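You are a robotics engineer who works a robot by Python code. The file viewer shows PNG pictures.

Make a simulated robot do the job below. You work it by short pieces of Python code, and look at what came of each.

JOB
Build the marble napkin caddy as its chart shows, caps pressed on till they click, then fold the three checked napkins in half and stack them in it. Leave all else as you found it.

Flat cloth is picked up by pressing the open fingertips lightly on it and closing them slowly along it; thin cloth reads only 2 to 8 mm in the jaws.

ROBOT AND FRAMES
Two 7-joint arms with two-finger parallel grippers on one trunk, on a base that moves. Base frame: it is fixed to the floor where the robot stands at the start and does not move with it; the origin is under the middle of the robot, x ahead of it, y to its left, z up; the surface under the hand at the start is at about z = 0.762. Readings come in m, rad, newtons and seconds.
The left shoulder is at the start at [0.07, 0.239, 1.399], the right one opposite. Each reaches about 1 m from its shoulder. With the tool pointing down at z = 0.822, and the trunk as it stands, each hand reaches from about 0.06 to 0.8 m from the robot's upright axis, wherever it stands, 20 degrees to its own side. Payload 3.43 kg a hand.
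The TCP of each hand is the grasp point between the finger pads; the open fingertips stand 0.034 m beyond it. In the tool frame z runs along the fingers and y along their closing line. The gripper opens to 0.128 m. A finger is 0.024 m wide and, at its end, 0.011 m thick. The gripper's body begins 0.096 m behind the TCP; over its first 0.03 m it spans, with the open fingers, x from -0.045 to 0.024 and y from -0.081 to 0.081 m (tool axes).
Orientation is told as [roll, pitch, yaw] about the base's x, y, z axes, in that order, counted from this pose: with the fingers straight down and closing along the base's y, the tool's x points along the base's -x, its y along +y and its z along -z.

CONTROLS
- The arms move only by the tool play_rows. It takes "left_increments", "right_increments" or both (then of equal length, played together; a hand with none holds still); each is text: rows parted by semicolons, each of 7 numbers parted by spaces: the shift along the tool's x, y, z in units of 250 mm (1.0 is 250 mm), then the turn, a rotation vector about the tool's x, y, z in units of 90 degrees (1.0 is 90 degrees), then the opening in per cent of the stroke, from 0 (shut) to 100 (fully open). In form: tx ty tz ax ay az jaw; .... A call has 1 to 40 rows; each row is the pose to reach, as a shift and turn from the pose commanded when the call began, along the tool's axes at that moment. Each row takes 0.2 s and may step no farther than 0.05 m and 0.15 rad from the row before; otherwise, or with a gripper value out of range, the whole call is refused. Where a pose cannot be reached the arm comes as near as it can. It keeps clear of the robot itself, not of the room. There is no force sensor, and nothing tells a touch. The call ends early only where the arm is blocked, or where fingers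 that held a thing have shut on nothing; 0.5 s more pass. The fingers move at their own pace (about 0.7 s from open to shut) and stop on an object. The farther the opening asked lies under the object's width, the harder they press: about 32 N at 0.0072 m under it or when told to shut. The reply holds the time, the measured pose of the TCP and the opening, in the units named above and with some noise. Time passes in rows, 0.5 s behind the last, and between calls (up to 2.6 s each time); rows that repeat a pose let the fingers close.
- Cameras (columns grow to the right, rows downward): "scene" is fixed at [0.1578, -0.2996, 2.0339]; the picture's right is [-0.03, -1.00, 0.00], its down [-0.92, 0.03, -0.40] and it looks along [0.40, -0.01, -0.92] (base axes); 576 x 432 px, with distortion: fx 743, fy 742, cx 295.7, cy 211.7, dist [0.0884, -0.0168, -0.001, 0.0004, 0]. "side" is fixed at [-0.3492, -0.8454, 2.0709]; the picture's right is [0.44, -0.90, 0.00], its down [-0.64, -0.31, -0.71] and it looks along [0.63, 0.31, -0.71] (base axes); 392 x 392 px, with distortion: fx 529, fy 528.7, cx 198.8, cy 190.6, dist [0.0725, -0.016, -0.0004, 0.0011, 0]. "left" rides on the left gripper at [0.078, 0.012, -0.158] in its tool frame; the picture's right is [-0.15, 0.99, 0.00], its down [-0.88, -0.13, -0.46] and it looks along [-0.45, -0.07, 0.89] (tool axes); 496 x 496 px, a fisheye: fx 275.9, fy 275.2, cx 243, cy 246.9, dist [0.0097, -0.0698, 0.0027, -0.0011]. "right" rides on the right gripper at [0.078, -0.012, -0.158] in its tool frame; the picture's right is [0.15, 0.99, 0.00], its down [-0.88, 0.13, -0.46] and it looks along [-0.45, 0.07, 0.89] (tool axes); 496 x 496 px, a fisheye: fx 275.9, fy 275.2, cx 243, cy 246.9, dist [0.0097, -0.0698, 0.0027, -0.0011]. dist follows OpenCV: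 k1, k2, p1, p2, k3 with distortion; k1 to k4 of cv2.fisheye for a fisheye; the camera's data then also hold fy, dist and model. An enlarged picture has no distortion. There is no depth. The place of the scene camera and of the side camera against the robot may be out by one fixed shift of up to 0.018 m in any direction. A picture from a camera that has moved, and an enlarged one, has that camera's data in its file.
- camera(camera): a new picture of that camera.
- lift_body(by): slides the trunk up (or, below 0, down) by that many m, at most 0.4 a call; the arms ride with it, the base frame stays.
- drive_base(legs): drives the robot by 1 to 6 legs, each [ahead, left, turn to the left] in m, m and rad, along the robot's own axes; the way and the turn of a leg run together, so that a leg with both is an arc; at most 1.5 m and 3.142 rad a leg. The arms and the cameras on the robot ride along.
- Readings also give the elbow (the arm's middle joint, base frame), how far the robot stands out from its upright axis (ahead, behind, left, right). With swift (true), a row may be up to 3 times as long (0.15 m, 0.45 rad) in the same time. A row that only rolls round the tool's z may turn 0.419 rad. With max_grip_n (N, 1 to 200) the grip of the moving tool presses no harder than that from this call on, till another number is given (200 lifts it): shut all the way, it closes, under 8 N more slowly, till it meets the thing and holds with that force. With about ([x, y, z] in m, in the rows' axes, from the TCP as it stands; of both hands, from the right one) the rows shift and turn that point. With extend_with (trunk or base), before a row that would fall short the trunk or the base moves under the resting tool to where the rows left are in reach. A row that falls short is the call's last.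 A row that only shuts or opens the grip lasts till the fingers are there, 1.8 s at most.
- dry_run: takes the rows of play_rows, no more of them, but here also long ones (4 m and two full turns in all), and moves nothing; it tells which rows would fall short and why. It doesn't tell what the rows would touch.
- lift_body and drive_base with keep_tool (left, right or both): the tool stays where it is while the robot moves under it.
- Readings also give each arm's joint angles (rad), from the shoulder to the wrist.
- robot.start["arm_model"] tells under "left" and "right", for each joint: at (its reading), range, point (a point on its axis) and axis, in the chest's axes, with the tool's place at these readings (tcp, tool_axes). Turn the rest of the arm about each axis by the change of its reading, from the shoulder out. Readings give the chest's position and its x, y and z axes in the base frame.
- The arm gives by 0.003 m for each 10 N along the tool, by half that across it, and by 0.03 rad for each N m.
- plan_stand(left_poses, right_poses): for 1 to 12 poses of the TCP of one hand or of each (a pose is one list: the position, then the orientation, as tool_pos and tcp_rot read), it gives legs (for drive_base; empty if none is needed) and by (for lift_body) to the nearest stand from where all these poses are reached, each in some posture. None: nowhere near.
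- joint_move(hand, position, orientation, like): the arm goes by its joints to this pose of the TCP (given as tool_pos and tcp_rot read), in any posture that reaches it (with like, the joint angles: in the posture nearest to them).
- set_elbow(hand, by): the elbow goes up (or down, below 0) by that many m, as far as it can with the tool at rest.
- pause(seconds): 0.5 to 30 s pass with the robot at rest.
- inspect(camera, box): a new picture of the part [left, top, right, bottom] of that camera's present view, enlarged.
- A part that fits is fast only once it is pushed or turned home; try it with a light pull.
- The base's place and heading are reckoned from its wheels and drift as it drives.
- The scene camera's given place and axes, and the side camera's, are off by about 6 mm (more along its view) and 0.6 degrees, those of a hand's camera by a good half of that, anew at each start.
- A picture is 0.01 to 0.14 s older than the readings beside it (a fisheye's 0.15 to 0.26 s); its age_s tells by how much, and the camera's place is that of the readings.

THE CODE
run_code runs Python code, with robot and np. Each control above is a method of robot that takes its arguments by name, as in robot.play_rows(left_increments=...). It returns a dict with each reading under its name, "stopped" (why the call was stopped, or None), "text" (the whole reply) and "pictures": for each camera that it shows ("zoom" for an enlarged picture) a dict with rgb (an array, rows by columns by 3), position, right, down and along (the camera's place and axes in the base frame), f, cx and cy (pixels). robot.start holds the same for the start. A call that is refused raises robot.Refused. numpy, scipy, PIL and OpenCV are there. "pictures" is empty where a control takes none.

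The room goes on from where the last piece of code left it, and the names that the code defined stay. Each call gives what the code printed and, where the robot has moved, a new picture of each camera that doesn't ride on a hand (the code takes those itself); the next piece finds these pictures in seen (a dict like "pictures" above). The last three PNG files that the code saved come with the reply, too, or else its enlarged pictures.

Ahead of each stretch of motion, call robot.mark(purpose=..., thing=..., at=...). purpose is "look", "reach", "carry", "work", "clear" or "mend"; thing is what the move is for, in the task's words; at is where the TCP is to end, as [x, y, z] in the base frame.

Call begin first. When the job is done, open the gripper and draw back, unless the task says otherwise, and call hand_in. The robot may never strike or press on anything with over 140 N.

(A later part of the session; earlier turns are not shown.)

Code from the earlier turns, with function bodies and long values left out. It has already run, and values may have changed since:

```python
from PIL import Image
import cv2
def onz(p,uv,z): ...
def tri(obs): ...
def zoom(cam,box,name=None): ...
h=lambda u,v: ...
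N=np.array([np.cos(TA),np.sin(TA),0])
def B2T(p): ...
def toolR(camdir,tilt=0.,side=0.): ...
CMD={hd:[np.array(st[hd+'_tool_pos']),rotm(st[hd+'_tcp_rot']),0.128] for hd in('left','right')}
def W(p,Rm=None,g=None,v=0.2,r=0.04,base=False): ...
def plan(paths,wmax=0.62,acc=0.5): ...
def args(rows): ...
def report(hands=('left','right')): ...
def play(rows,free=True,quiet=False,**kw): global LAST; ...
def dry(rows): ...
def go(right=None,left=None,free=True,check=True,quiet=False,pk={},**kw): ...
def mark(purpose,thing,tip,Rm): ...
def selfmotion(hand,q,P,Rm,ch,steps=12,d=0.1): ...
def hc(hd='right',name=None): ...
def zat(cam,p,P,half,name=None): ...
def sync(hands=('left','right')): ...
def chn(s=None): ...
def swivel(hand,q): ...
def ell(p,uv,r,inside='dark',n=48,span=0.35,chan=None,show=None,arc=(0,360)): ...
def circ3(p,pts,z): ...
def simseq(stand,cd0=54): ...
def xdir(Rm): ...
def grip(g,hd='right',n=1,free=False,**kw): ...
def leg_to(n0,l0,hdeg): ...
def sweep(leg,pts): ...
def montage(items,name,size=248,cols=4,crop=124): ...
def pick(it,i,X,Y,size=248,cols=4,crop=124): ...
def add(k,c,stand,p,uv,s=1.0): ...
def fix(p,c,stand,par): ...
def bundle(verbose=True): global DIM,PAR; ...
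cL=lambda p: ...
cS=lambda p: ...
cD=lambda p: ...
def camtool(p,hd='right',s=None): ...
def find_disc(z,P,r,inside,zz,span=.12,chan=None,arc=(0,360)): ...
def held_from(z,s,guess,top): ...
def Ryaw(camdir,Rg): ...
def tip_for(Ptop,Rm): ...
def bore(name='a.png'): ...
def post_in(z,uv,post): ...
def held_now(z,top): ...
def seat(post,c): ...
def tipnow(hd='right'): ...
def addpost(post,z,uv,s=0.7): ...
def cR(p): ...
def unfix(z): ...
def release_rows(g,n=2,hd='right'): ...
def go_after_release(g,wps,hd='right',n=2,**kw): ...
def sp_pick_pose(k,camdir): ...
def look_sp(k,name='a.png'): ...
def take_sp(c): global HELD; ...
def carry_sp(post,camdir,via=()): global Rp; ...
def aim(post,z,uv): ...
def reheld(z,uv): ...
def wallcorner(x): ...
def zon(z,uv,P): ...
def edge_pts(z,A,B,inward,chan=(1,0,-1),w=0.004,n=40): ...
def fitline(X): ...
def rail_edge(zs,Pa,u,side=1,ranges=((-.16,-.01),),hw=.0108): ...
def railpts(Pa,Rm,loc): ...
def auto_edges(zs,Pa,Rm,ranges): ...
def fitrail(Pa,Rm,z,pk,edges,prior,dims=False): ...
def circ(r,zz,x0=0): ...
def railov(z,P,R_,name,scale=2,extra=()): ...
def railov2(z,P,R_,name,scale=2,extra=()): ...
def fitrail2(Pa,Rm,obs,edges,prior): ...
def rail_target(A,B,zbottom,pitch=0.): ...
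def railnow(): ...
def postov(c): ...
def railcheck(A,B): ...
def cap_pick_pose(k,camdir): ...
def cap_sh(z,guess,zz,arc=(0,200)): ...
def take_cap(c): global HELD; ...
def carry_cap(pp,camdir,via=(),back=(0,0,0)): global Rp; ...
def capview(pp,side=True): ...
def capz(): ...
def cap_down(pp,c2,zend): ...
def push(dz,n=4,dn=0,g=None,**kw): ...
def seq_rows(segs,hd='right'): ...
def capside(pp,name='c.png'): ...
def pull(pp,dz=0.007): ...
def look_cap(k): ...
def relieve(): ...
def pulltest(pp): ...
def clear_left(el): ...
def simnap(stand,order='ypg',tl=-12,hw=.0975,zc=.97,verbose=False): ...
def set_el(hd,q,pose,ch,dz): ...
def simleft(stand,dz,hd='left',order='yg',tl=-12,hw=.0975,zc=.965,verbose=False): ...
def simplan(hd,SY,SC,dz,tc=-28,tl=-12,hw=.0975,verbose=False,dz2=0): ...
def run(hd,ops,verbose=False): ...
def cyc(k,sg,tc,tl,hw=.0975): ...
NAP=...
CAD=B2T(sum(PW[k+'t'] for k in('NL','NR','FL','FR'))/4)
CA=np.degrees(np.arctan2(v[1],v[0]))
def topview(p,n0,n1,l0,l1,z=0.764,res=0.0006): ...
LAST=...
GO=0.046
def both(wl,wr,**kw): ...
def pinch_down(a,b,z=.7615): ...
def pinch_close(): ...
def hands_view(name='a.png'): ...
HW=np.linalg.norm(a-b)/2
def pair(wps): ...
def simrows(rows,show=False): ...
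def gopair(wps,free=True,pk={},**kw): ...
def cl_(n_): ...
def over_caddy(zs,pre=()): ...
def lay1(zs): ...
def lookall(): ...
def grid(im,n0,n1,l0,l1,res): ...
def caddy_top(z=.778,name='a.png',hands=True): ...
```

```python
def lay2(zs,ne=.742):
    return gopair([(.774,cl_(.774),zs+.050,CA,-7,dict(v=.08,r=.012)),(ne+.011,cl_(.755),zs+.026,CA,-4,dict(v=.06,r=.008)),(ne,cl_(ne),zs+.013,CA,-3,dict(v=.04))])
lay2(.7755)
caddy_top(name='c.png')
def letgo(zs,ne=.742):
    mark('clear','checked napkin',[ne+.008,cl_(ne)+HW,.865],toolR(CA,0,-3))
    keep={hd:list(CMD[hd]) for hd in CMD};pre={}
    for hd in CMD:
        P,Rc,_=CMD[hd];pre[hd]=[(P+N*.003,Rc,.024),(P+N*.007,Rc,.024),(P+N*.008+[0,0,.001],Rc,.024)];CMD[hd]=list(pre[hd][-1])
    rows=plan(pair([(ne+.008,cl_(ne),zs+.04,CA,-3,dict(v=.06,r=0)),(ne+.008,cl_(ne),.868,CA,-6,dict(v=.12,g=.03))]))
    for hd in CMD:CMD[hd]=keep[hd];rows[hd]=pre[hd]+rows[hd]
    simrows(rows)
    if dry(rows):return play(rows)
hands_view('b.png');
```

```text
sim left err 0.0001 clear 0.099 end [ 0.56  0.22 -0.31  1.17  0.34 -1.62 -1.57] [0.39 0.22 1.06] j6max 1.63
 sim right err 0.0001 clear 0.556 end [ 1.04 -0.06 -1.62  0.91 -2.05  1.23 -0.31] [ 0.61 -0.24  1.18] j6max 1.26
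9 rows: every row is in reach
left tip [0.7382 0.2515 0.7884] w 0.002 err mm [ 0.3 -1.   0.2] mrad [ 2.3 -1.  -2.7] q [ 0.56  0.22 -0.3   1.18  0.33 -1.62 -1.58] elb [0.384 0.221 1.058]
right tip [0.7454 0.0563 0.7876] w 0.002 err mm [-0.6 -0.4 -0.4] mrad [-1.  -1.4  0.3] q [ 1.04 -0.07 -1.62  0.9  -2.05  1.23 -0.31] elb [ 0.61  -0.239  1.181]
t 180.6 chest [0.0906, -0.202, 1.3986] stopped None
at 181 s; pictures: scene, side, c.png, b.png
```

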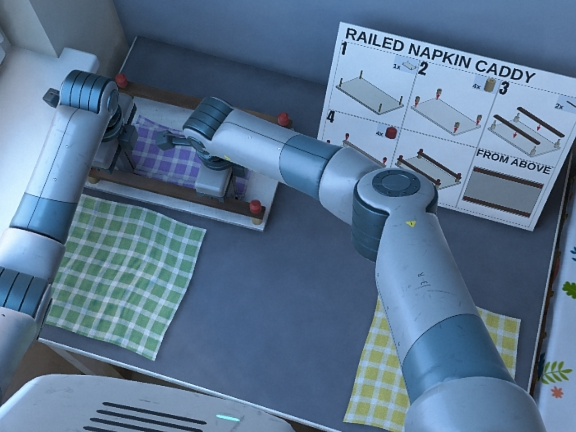

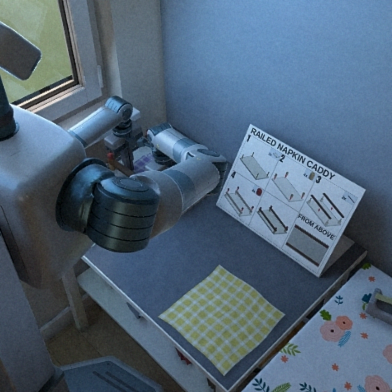

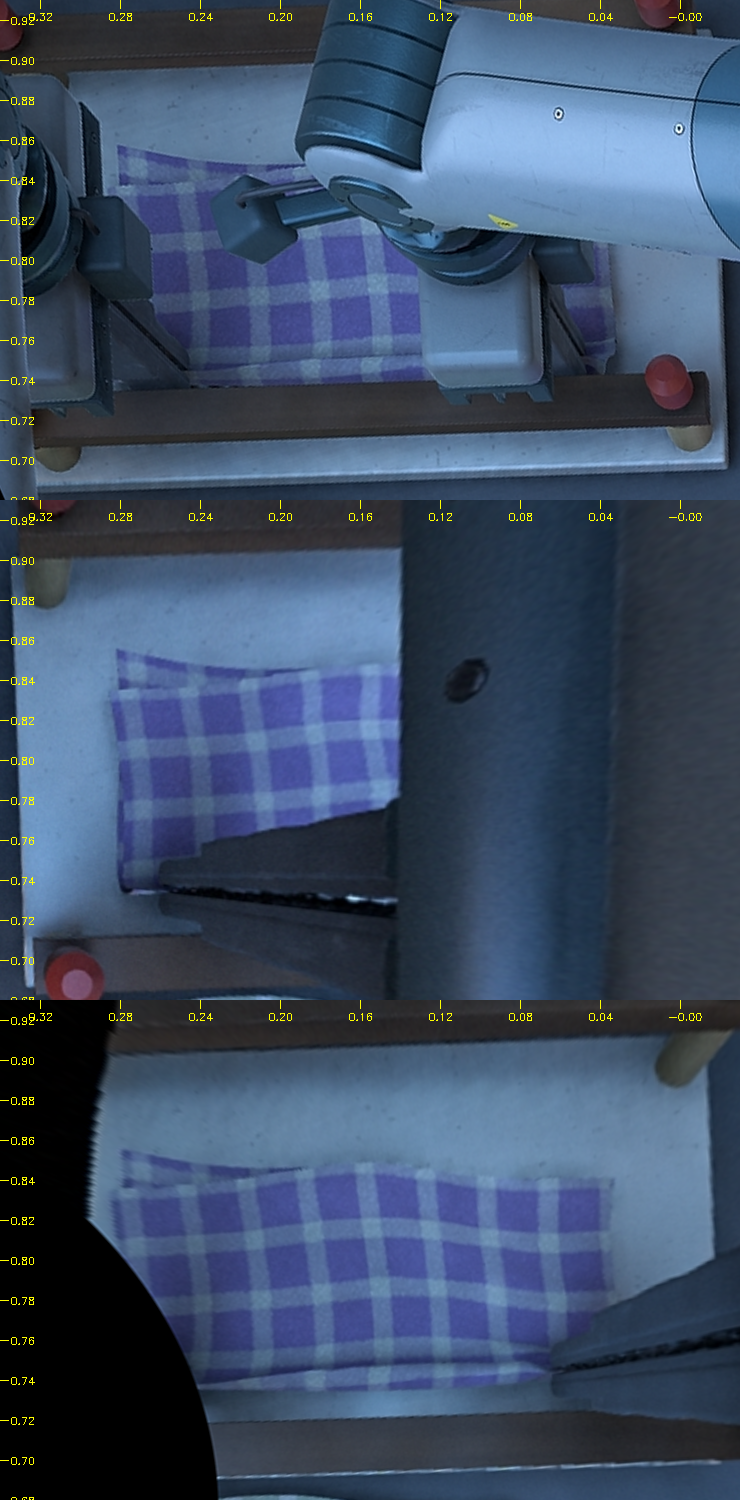

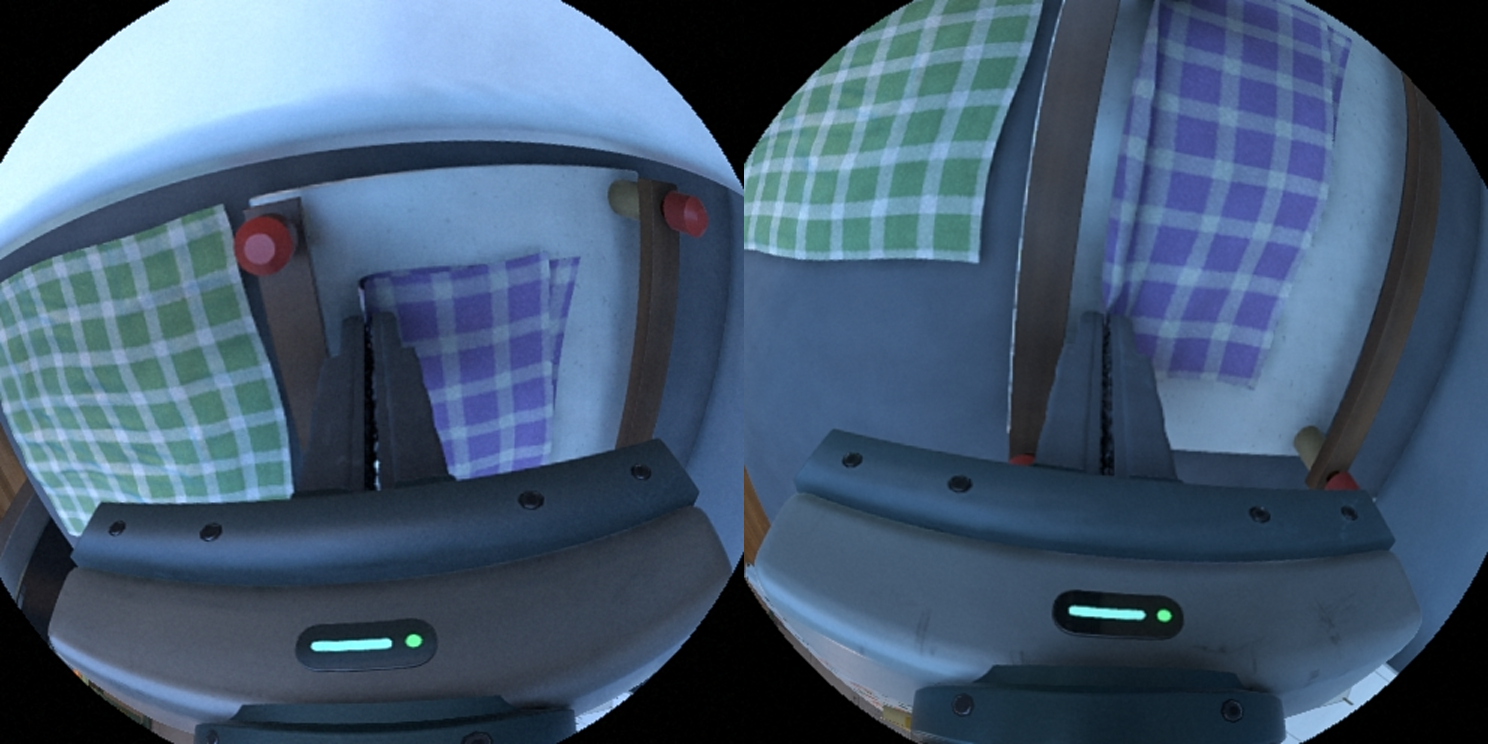

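```python
letgo(.7755)
caddy_top(name='c.png');hands_view('b.png');
```

```text
sim left err 0.0001 clear 0.097 end [ 0.57  0.24 -0.26  1.38  0.36 -1.78 -1.55] [0.39 0.24 1.06] j6max 1.78
 sim right err 0.0001 clear 0.552 end [ 1.14  0.01 -1.6   1.15 -2.06  1.35 -0.17] [ 0.64 -0.26  1.22] j6max 1.35
9 rows: every row is in reach
left tip [0.7469 0.2511 0.868 ] w 0.03 err mm [ 0.8 -0.8  0.2] mrad [-1.7  0.5 -2.8] q [ 0.58  0.25 -0.27  1.38  0.37 -1.78 -1.54] elb [0.385 0.235 1.066]
right tip [0.7533 0.0554 0.868 ] w 0.03 err mm [-0.8 -1.1 -0.4] mrad [ 3.  -1.5  3.2] q [ 1.14  0.01 -1.61  1.16 -2.06  1.34 -0.16] elb [ 0.642 -0.268  1.22 ]
t 182.9 chest [0.0907, -0.2021, 1.3986] stopped None
at 183 s; pictures: scene, side, c.png, b.png
```

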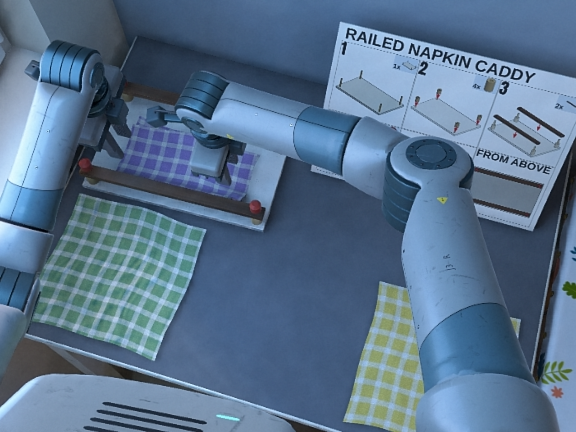

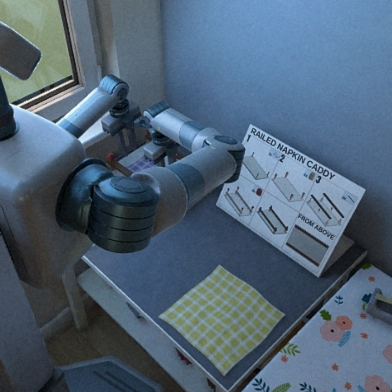

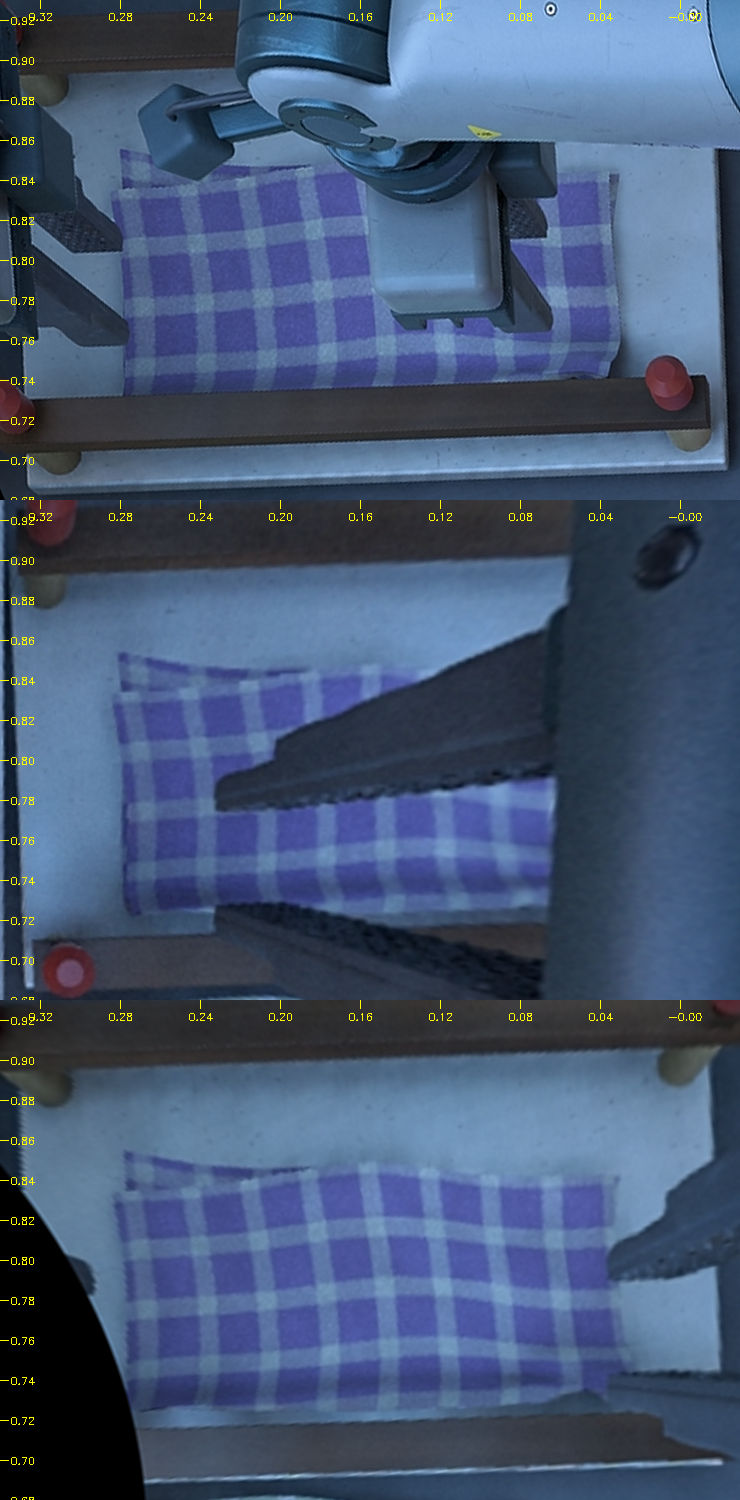

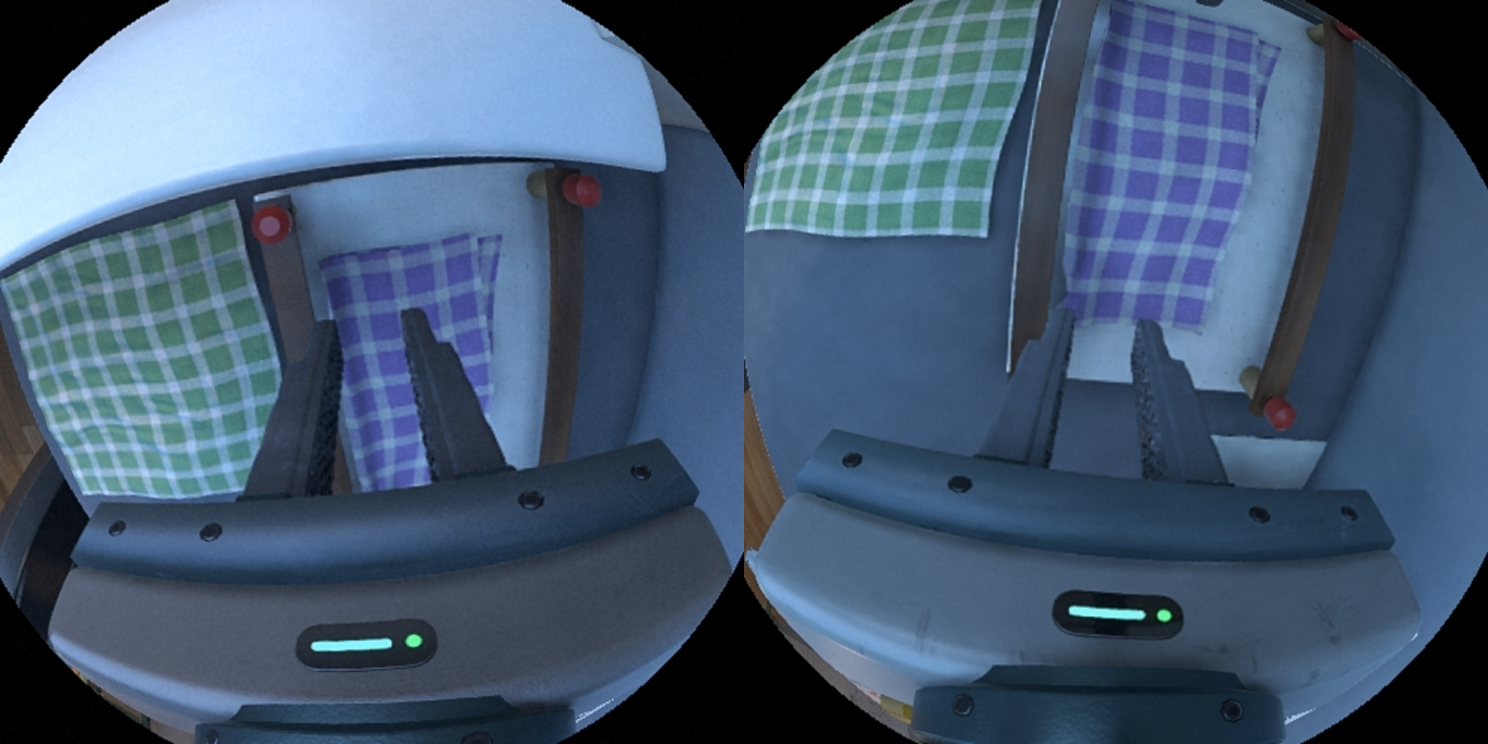

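```python
G=B2T(NAP['g']);print(G)
def pins(G,lL,lR):
    mL=(G[0]+G[3])/2;mR=(G[1]+G[2])/2;f=lambda l_:np.array([mR[0]+(mL[0]-mR[0])*(l_-mR[1])/(mL[1]-mR[1]),l_])
    a,b=f(lL),f(lR);return a,b,np.degrees(np.arctan2(a[1]-b[1],a[0]-b[0]))
a,b,cd=pins(G,.296,.102);a[0]+=.001;b[0]+=.001;print(a,b,cd);HW=np.linalg.norm(a-b)/2;c=(a+b)/2;Rn=toolR(cd)
mark('reach','green checked napkin',[*a,.763],Rn)
gopair([(.66,.165,.868,91,-6,dict(v=.18,r=.05,g=GO)),(c[0]+.01,c[1]-.004,.812,cd,0,dict(v=.15,r=.025)),(c[0],c[1],.775,cd,0,dict(v=.07))])
pl,pr=hands_view('b.png');L8,H8=pl,pr
box=(.40,.70,.05,.36);Image.fromarray(np.hstack([grid(topview(p,*box,z=.765,res=.0005),*box,.0005) for p in(pl,pr)])).save('c.png')
```

```text
[[0.4215 0.3293 0.7658]
 [0.4208 0.0811 0.7658]
 [0.6735 0.0786 0.7665]
 [0.6733 0.329  0.7662]]
[0.5484 0.296 ] [0.5482 0.102 ] 89.94023083372323
 sim left err 0.0 clear 0.034 end [ 0.15  0.42 -0.17  1.69  0.44 -1.76 -1.59] [0.21 0.27 1.01] j6max 1.87
 sim right err 0.0001 clear 0.524 end [ 0.92 -0.12 -1.72  1.27 -2.18  1.35  0.17] [ 0.57 -0.22  1.14] j6max 1.43
11 rows: every row is in reach
left tip [0.5482 0.2969 0.775 ] w 0.0462 err mm [0.6 0.  0.2] mrad [ 0.3  2.5 -7.3] q [ 0.15  0.42 -0.17  1.68  0.44 -1.75 -1.6 ] elb [0.21  0.271 1.015]
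right tip [0.5482 0.1019 0.7751] w 0.0459 err mm [-0.7 -1.1 -0.3] mrad [-1.  -1.5  0.7] q [ 0.92 -0.12 -1.71  1.26 -2.19  1.35  0.17] elb [ 0.571 -0.224  1.138]
t 186.1 chest [0.0891, -0.201, 1.3983] stopped None
at 186 s; pictures: scene, side, b.png, c.png
```

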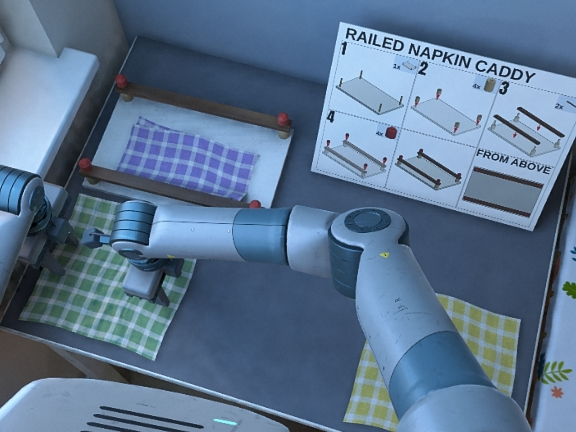

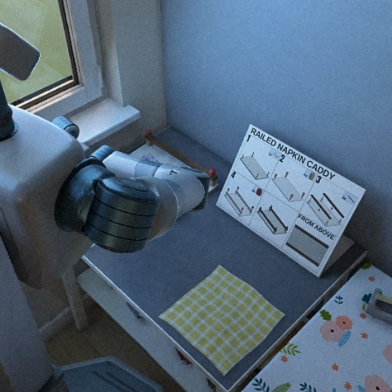

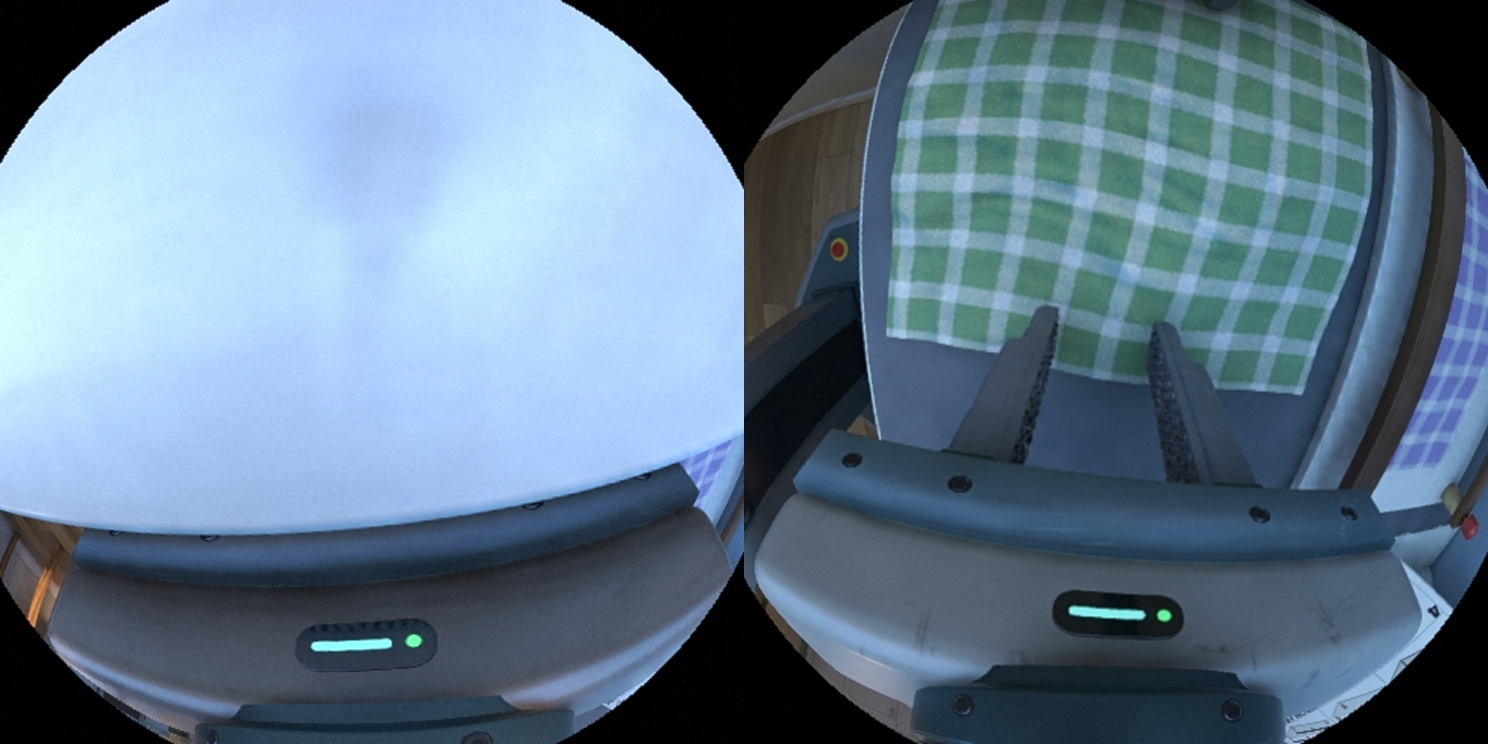

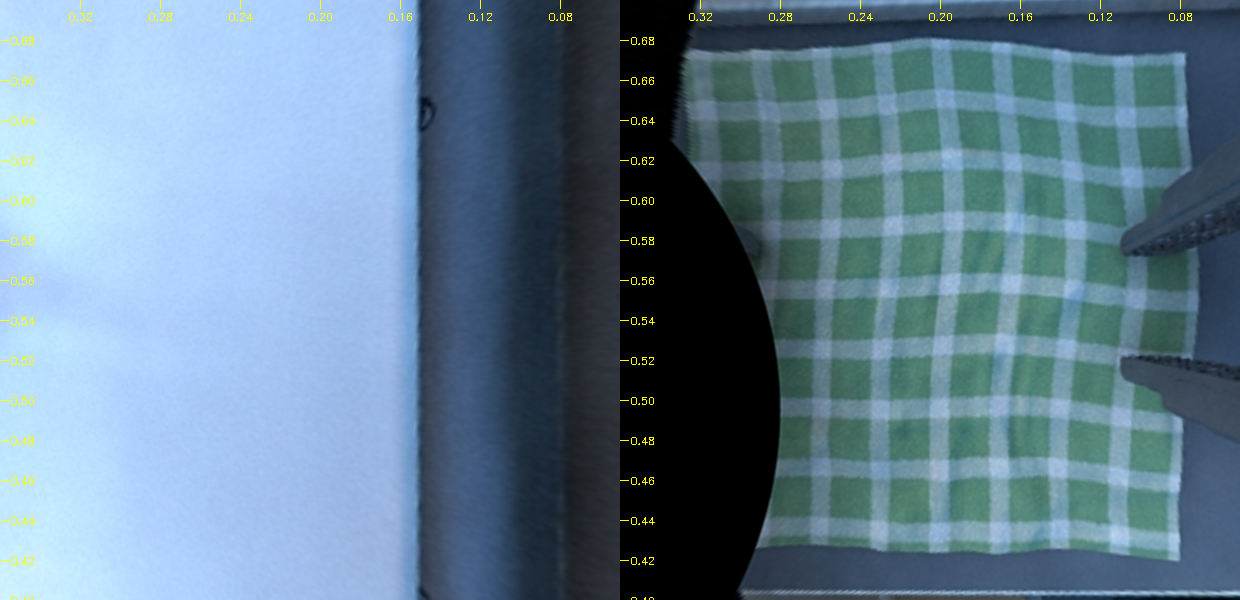

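```python
def pinch_down(a,b,thing,z=.7615):
    mark('work',thing,[*a,z],Rn)
    both([W([*a,z],Rn,GO,v=.03)],[W([*b,z],Rn,GO,v=.03)],free=False)
def pinch_close():
    gs=[.038,.030,.021,.012,0.0]
    return play({hd:[(CMD[hd][0],CMD[hd][1],g) for g in gs] for hd in('left','right')},free=False)
pinch_down(a,b,'green checked napkin')
if not LAST['stopped']:pinch_close()
pr=cR(hc('right','b.png'));zoom('scene',[0,170,230,370],'c.png');
```

```text
3 rows: every row is in reach
left tip [0.5482 0.2962 0.7631] w 0.0462 err mm [0.5 0.3 1.8] mrad [ 0.3  4.5 -2.9] q [ 0.15  0.4  -0.16  1.65  0.42 -1.73 -1.61] elb [0.21  0.265 1.012]
right tip [0.5478 0.1023 0.763 ] w 0.0459 err mm [-1.1 -0.6  1.2] mrad [-6.  -1.5  0.1] q [ 0.9  -0.13 -1.72  1.22 -2.2   1.33  0.15] elb [ 0.566 -0.221  1.134]
t 187.1 chest [0.0883, -0.2014, 1.3989] stopped None
left tip [0.5487 0.2957 0.7631] w 0.0013 err mm [ 0.9 -0.3  1.8] mrad [ 2.3  0.5 -2.9] q [ 0.15  0.4  -0.16  1.65  0.42 -1.72 -1.61] elb [0.209 0.265 1.012]
right tip [0.5484 0.103  0.7631] w 0.0023 err mm [-0.5  0.1  1.3] mrad [-5.  -1.5  3.1] q [ 0.9  -0.13 -1.72  1.22 -2.2   1.33  0.14] elb [ 0.566 -0.221  1.134]
t 193.7 chest [0.0883, -0.2013, 1.3988] stopped None
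at 194 s; pictures: scene, side, b.png, c.png
```

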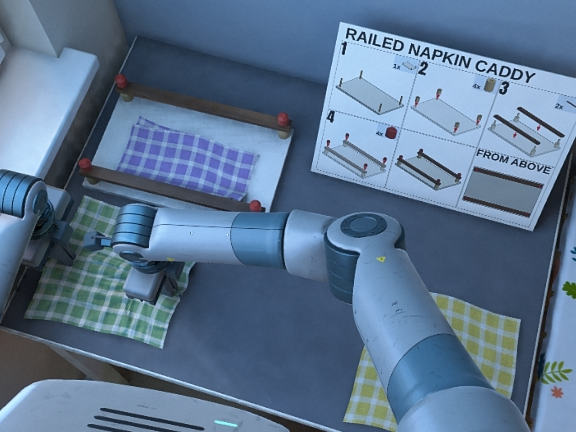

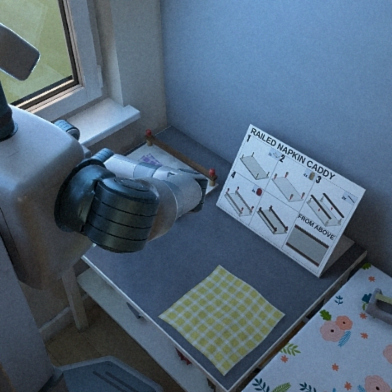

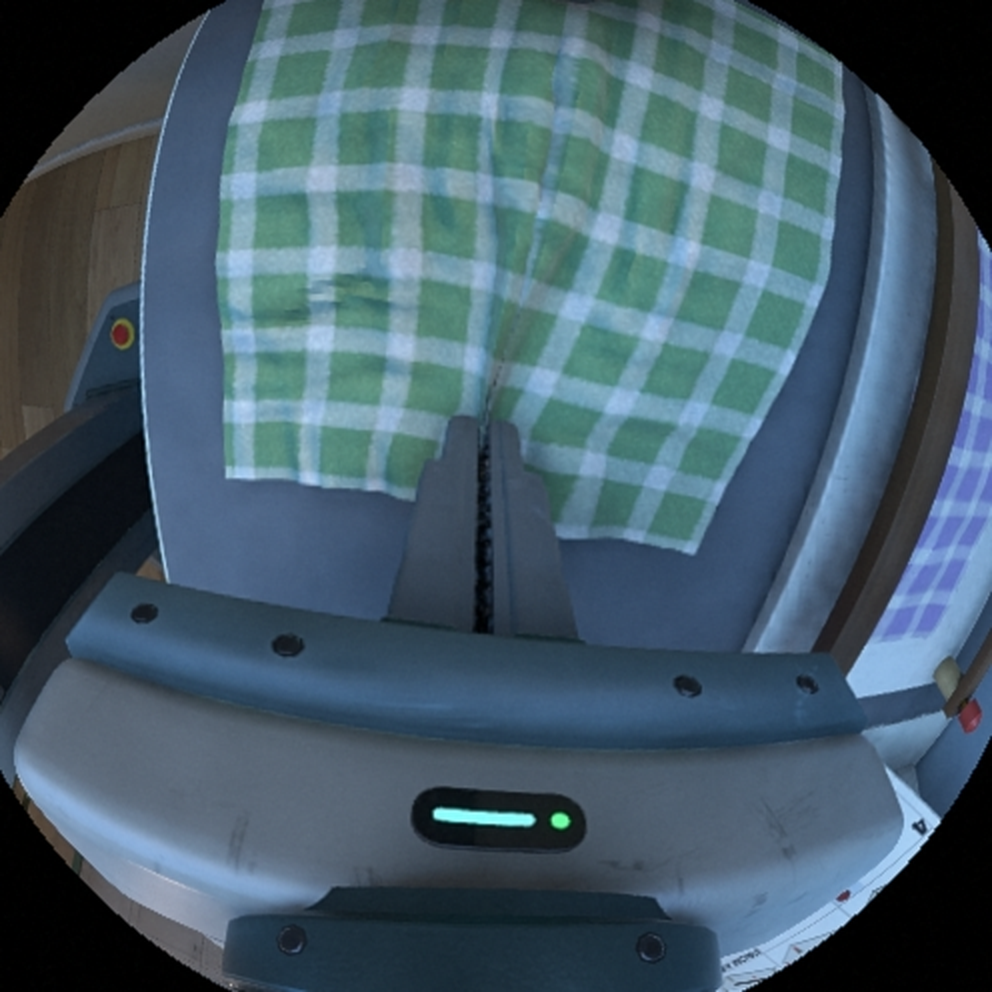

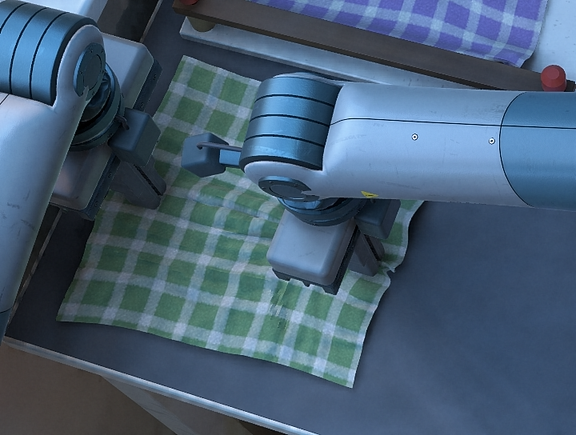

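```python
zq=cS(zoom('scene',[0,170,230,370]))
print('R',B2T(onz(pr,[h(227,478),h(697,554)],.765))-tipnow('right'))
print('L',B2T(onz(zq,[(57,320),(186,56)],.765))-tipnow('left'),'R near',B2T(onz(zq,(353,388),.765))-tipnow('right'))
zoom('scene',[20,205,116,277],'a.png');
```

```text
R [[-0.1037 -0.0266  0.0035]
 [ 0.1003 -0.0332  0.0035]]
L [[-0.1213  0.0275  0.0035]
 [ 0.1242  0.0211  0.0035]] R near [-0.1029 -0.0258  0.0035]
at 194 s; pictures: a.png
```

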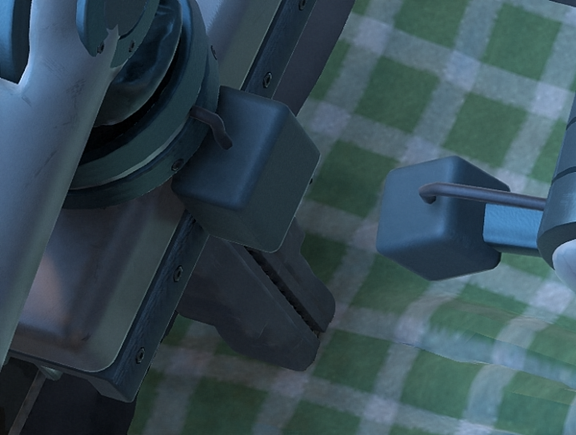

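```python
a=np.array([.5485,.2995]);mark('mend','green checked napkin',[*a,.76],Rn)
t=tipnow('left')
rows=seq_rows([[W([t[0],t[1],.7665],None,.012,v=.03,r=0),W([a[0],a[1],.772],Rn,GO,v=.02)],('g',GO,1),[W([*a,.7598],None,GO,v=.03)]],'left')
play(rows,free=False)
play({'left':[(CMD['left'][0],CMD['left'][1],g) for g in(.040,.034,.028,.022,.016,.010,0.0)]},free=False)
zq=cS(zoom('scene',[0,170,230,370],'c.png'));zoom('scene',[20,205,116,277],'a.png');
```

```text
left tip [0.5488 0.299  0.7631] w 0.0462 err mm [ 0.9 -0.4  3.5] mrad [ 0.3  0.5 -2.9] q [ 0.15  0.41 -0.16  1.65  0.43 -1.72 -1.62] elb [0.211 0.267 1.014]
t 195.5 chest [0.0875, -0.2015, 1.3989] stopped None
left tip [0.5499 0.2994 0.7631] w 0.0023 err mm [ 1.8 -0.2  3.5] mrad [ 5.3 -4.4 -2.9] q [ 0.15  0.41 -0.16  1.65  0.43 -1.71 -1.61] elb [0.209 0.268 1.013]
t 203.1 chest [0.0881, -0.2016, 1.3988] stopped None
at 203 s; pictures: scene, side, c.png, a.png
```

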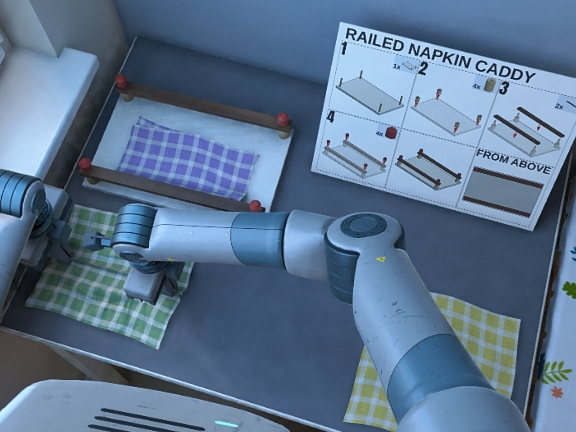

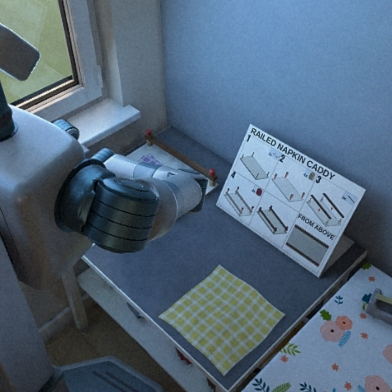

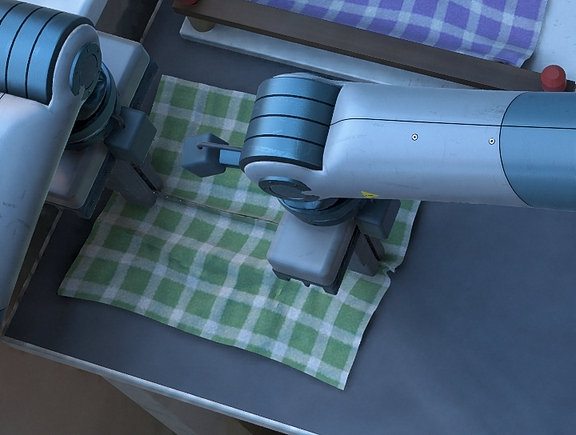

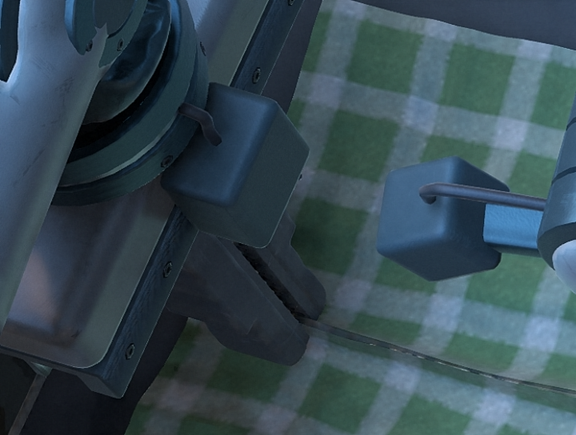

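```python
print('L',B2T(onz(zq,[(58,294),(162,76)],.765))-tipnow('left'))
tL=tipnow('left');tR=tipnow('right');HW=np.linalg.norm((tL-tR)[:2])/2;c=(tL+tR)/2;print(HW,c)
ZS=.7795
over_caddy(ZS,pre=[(c[0],c[1]-.002,.80,cd,0,dict(v=.08,r=.02)),(c[0]+.012,c[1]-.012,.875,90.5,-12,dict(v=.1,r=.03))])
lookall()
```

```text
L [[-0.1014  0.0325  0.0052]
 [ 0.1007  0.0297  0.0052]]
0.09875015361934082 [0.5483 0.2008 0.7607]
 sim left err 0.0 clear 0.032 end [ 0.85  0.15 -0.29  0.95  0.33 -1.52 -1.61] [0.48 0.22 1.14] j6max 1.86
 sim right err 0.0 clear 0.524 end [ 1.23 -0.11 -1.57  0.71 -2.03  1.22 -0.47] [ 0.64 -0.21  1.26] j6max 1.61
22 rows: every row is in reach
left tip [0.8745 0.2555 0.903 ] w 0.0023 err mm [ 0.5 -1.5 -0.3] mrad [ 2.4  0.5 -6.4] q [ 0.83  0.16 -0.3   0.98  0.33 -1.53 -1.61] elb [0.474 0.216 1.136]
right tip [0.8819 0.0609 0.9036] w 0.0023 err mm [-0.4  0.3 -0.2] mrad [-2.9 -3.7 -0.5] q [ 1.23 -0.1  -1.58  0.74 -2.04  1.23 -0.44] elb [ 0.639 -0.219  1.257]
t 208.9 chest [0.0915, -0.2022, 1.3985] stopped None
at 209 s; pictures: scene, side, a.png, b.png, c.png
```

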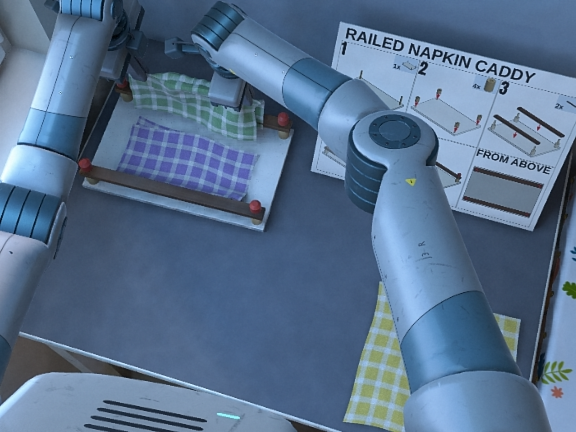

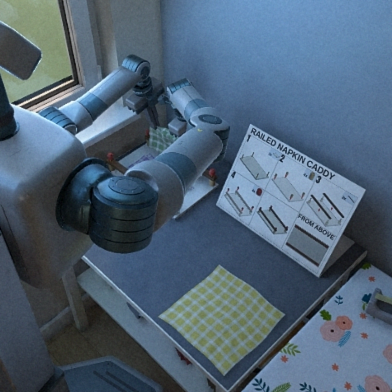

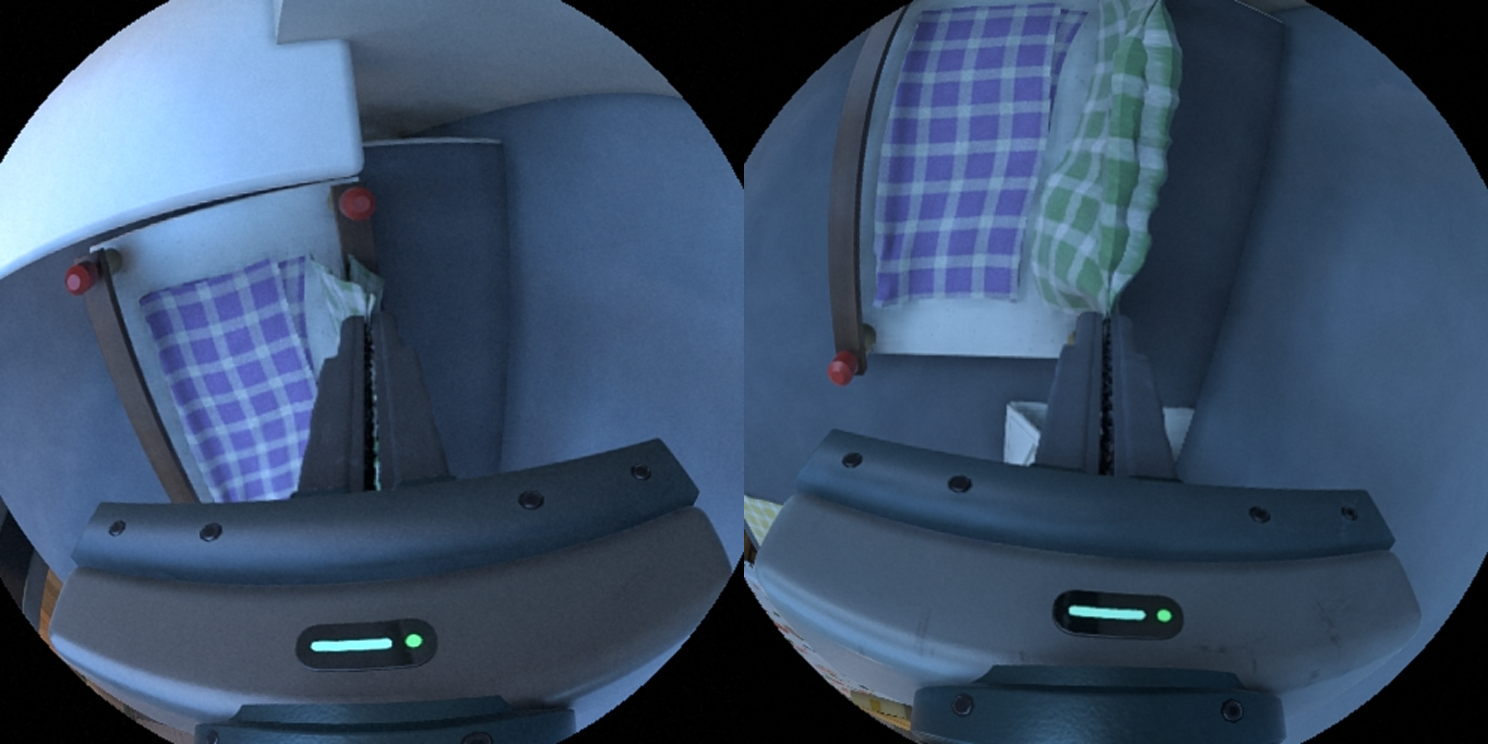

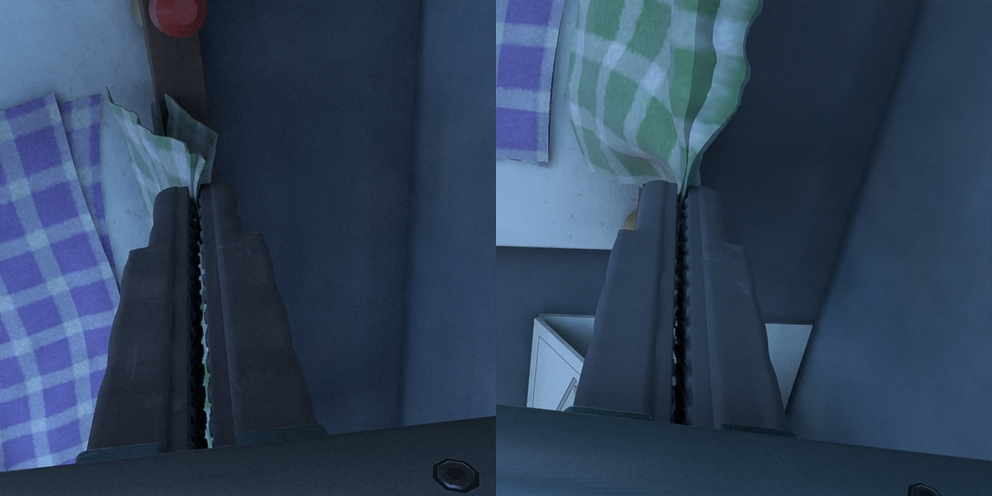

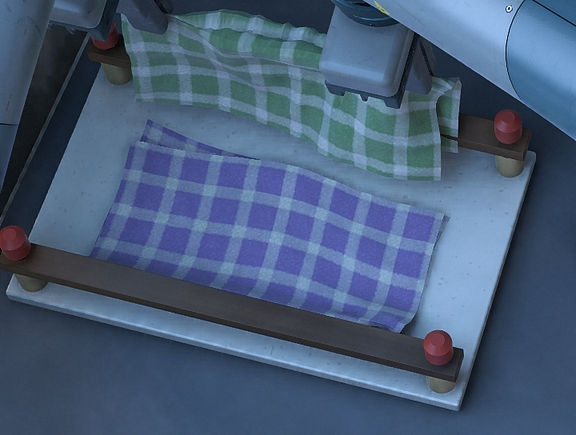

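```python
zl=cL(zoom('left',[165,140,365,340]));zr=cR(zoom('right',[165,140,365,340]));zq=cS(zoom('scene',[80,70,310,240]))
X,e=tri([(zl,(107,87)),(zq,(135,100))]);print(B2T(X),B2T(X)-tipnow('left'),e)
zoom('right',[170,60,330,220],'a.png');zoom('scene',[115,60,275,160],'b.png');zoom('left',[190,150,290,250],'c.png');
```

```text
[0.858  0.2867 0.7994] [-0.0165  0.0311 -0.1036] [0.0003 0.0003]
at 209 s; pictures: a.png, b.png, c.png
```

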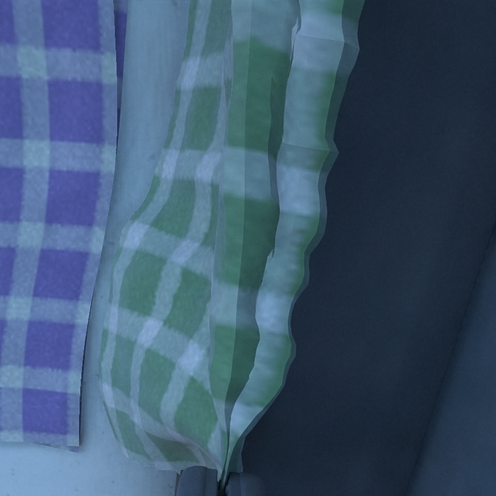

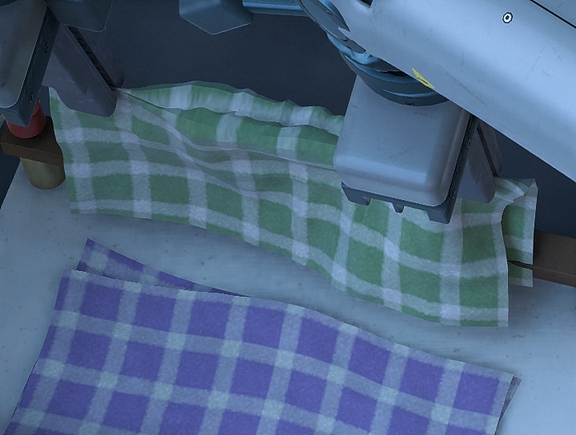

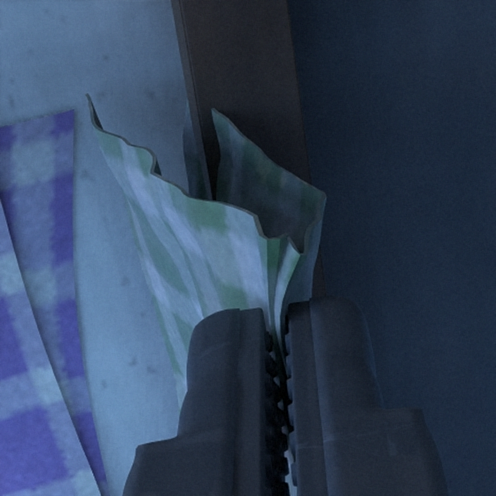

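```python
def lay(hang,ne,zend,n0=.873,z0=.7755,thing='checked napkin'):
    mark('carry',thing,[ne,cl_(ne)+HW,zend],toolR(CA,0,-4));D=n0-ne;Hh=z0+hang-.003-zend
    pts=[(0,1,-13,.06,.005),(.26,.92,-12,.09,.012),(.53,.67,-10,.09,.012),(.77,.37,-7,.08,.01),(.92,.13,-5,.06,.006),(1,0,-4,.04,0)]
    return gopair([(n0-f*D,cl_(n0-f*D),zend+g*Hh,CA,ln,dict(v=v,r=r)) for f,g,ln,v,r in pts])
lay(.104,.752,.793,thing='green checked napkin')
caddy_top(z=.781,name='c.png');hands_view('b.png');
```

```text
sim left err 0.0001 clear 0.101 end [ 0.57  0.22 -0.29  1.17  0.34 -1.61 -1.58] [0.39 0.23 1.06] j6max 1.61
 sim right err 0.0001 clear 0.558 end [ 1.05 -0.06 -1.63  0.91 -2.05  1.22 -0.3 ] [ 0.62 -0.24  1.19] j6max 1.24
14 rows: every row is in reach
left tip [0.7489 0.2531 0.7934] w 0.0023 err mm [ 0.8 -0.8  0.1] mrad [-4.6 -2.  -5.5] q [ 0.57  0.22 -0.29  1.17  0.34 -1.6  -1.59] elb [0.388 0.222 1.062]
right tip [0.7549 0.0548 0.7932] w 0.0023 err mm [-0.9 -0.2 -0. ] mrad [-1.   0.2 -0.6] q [ 1.06 -0.06 -1.64  0.91 -2.04  1.22 -0.3 ] elb [ 0.615 -0.241  1.187]
t 212.3 chest [0.0907, -0.2019, 1.3983] stopped None
at 212 s; pictures: scene, side, c.png, b.png
```

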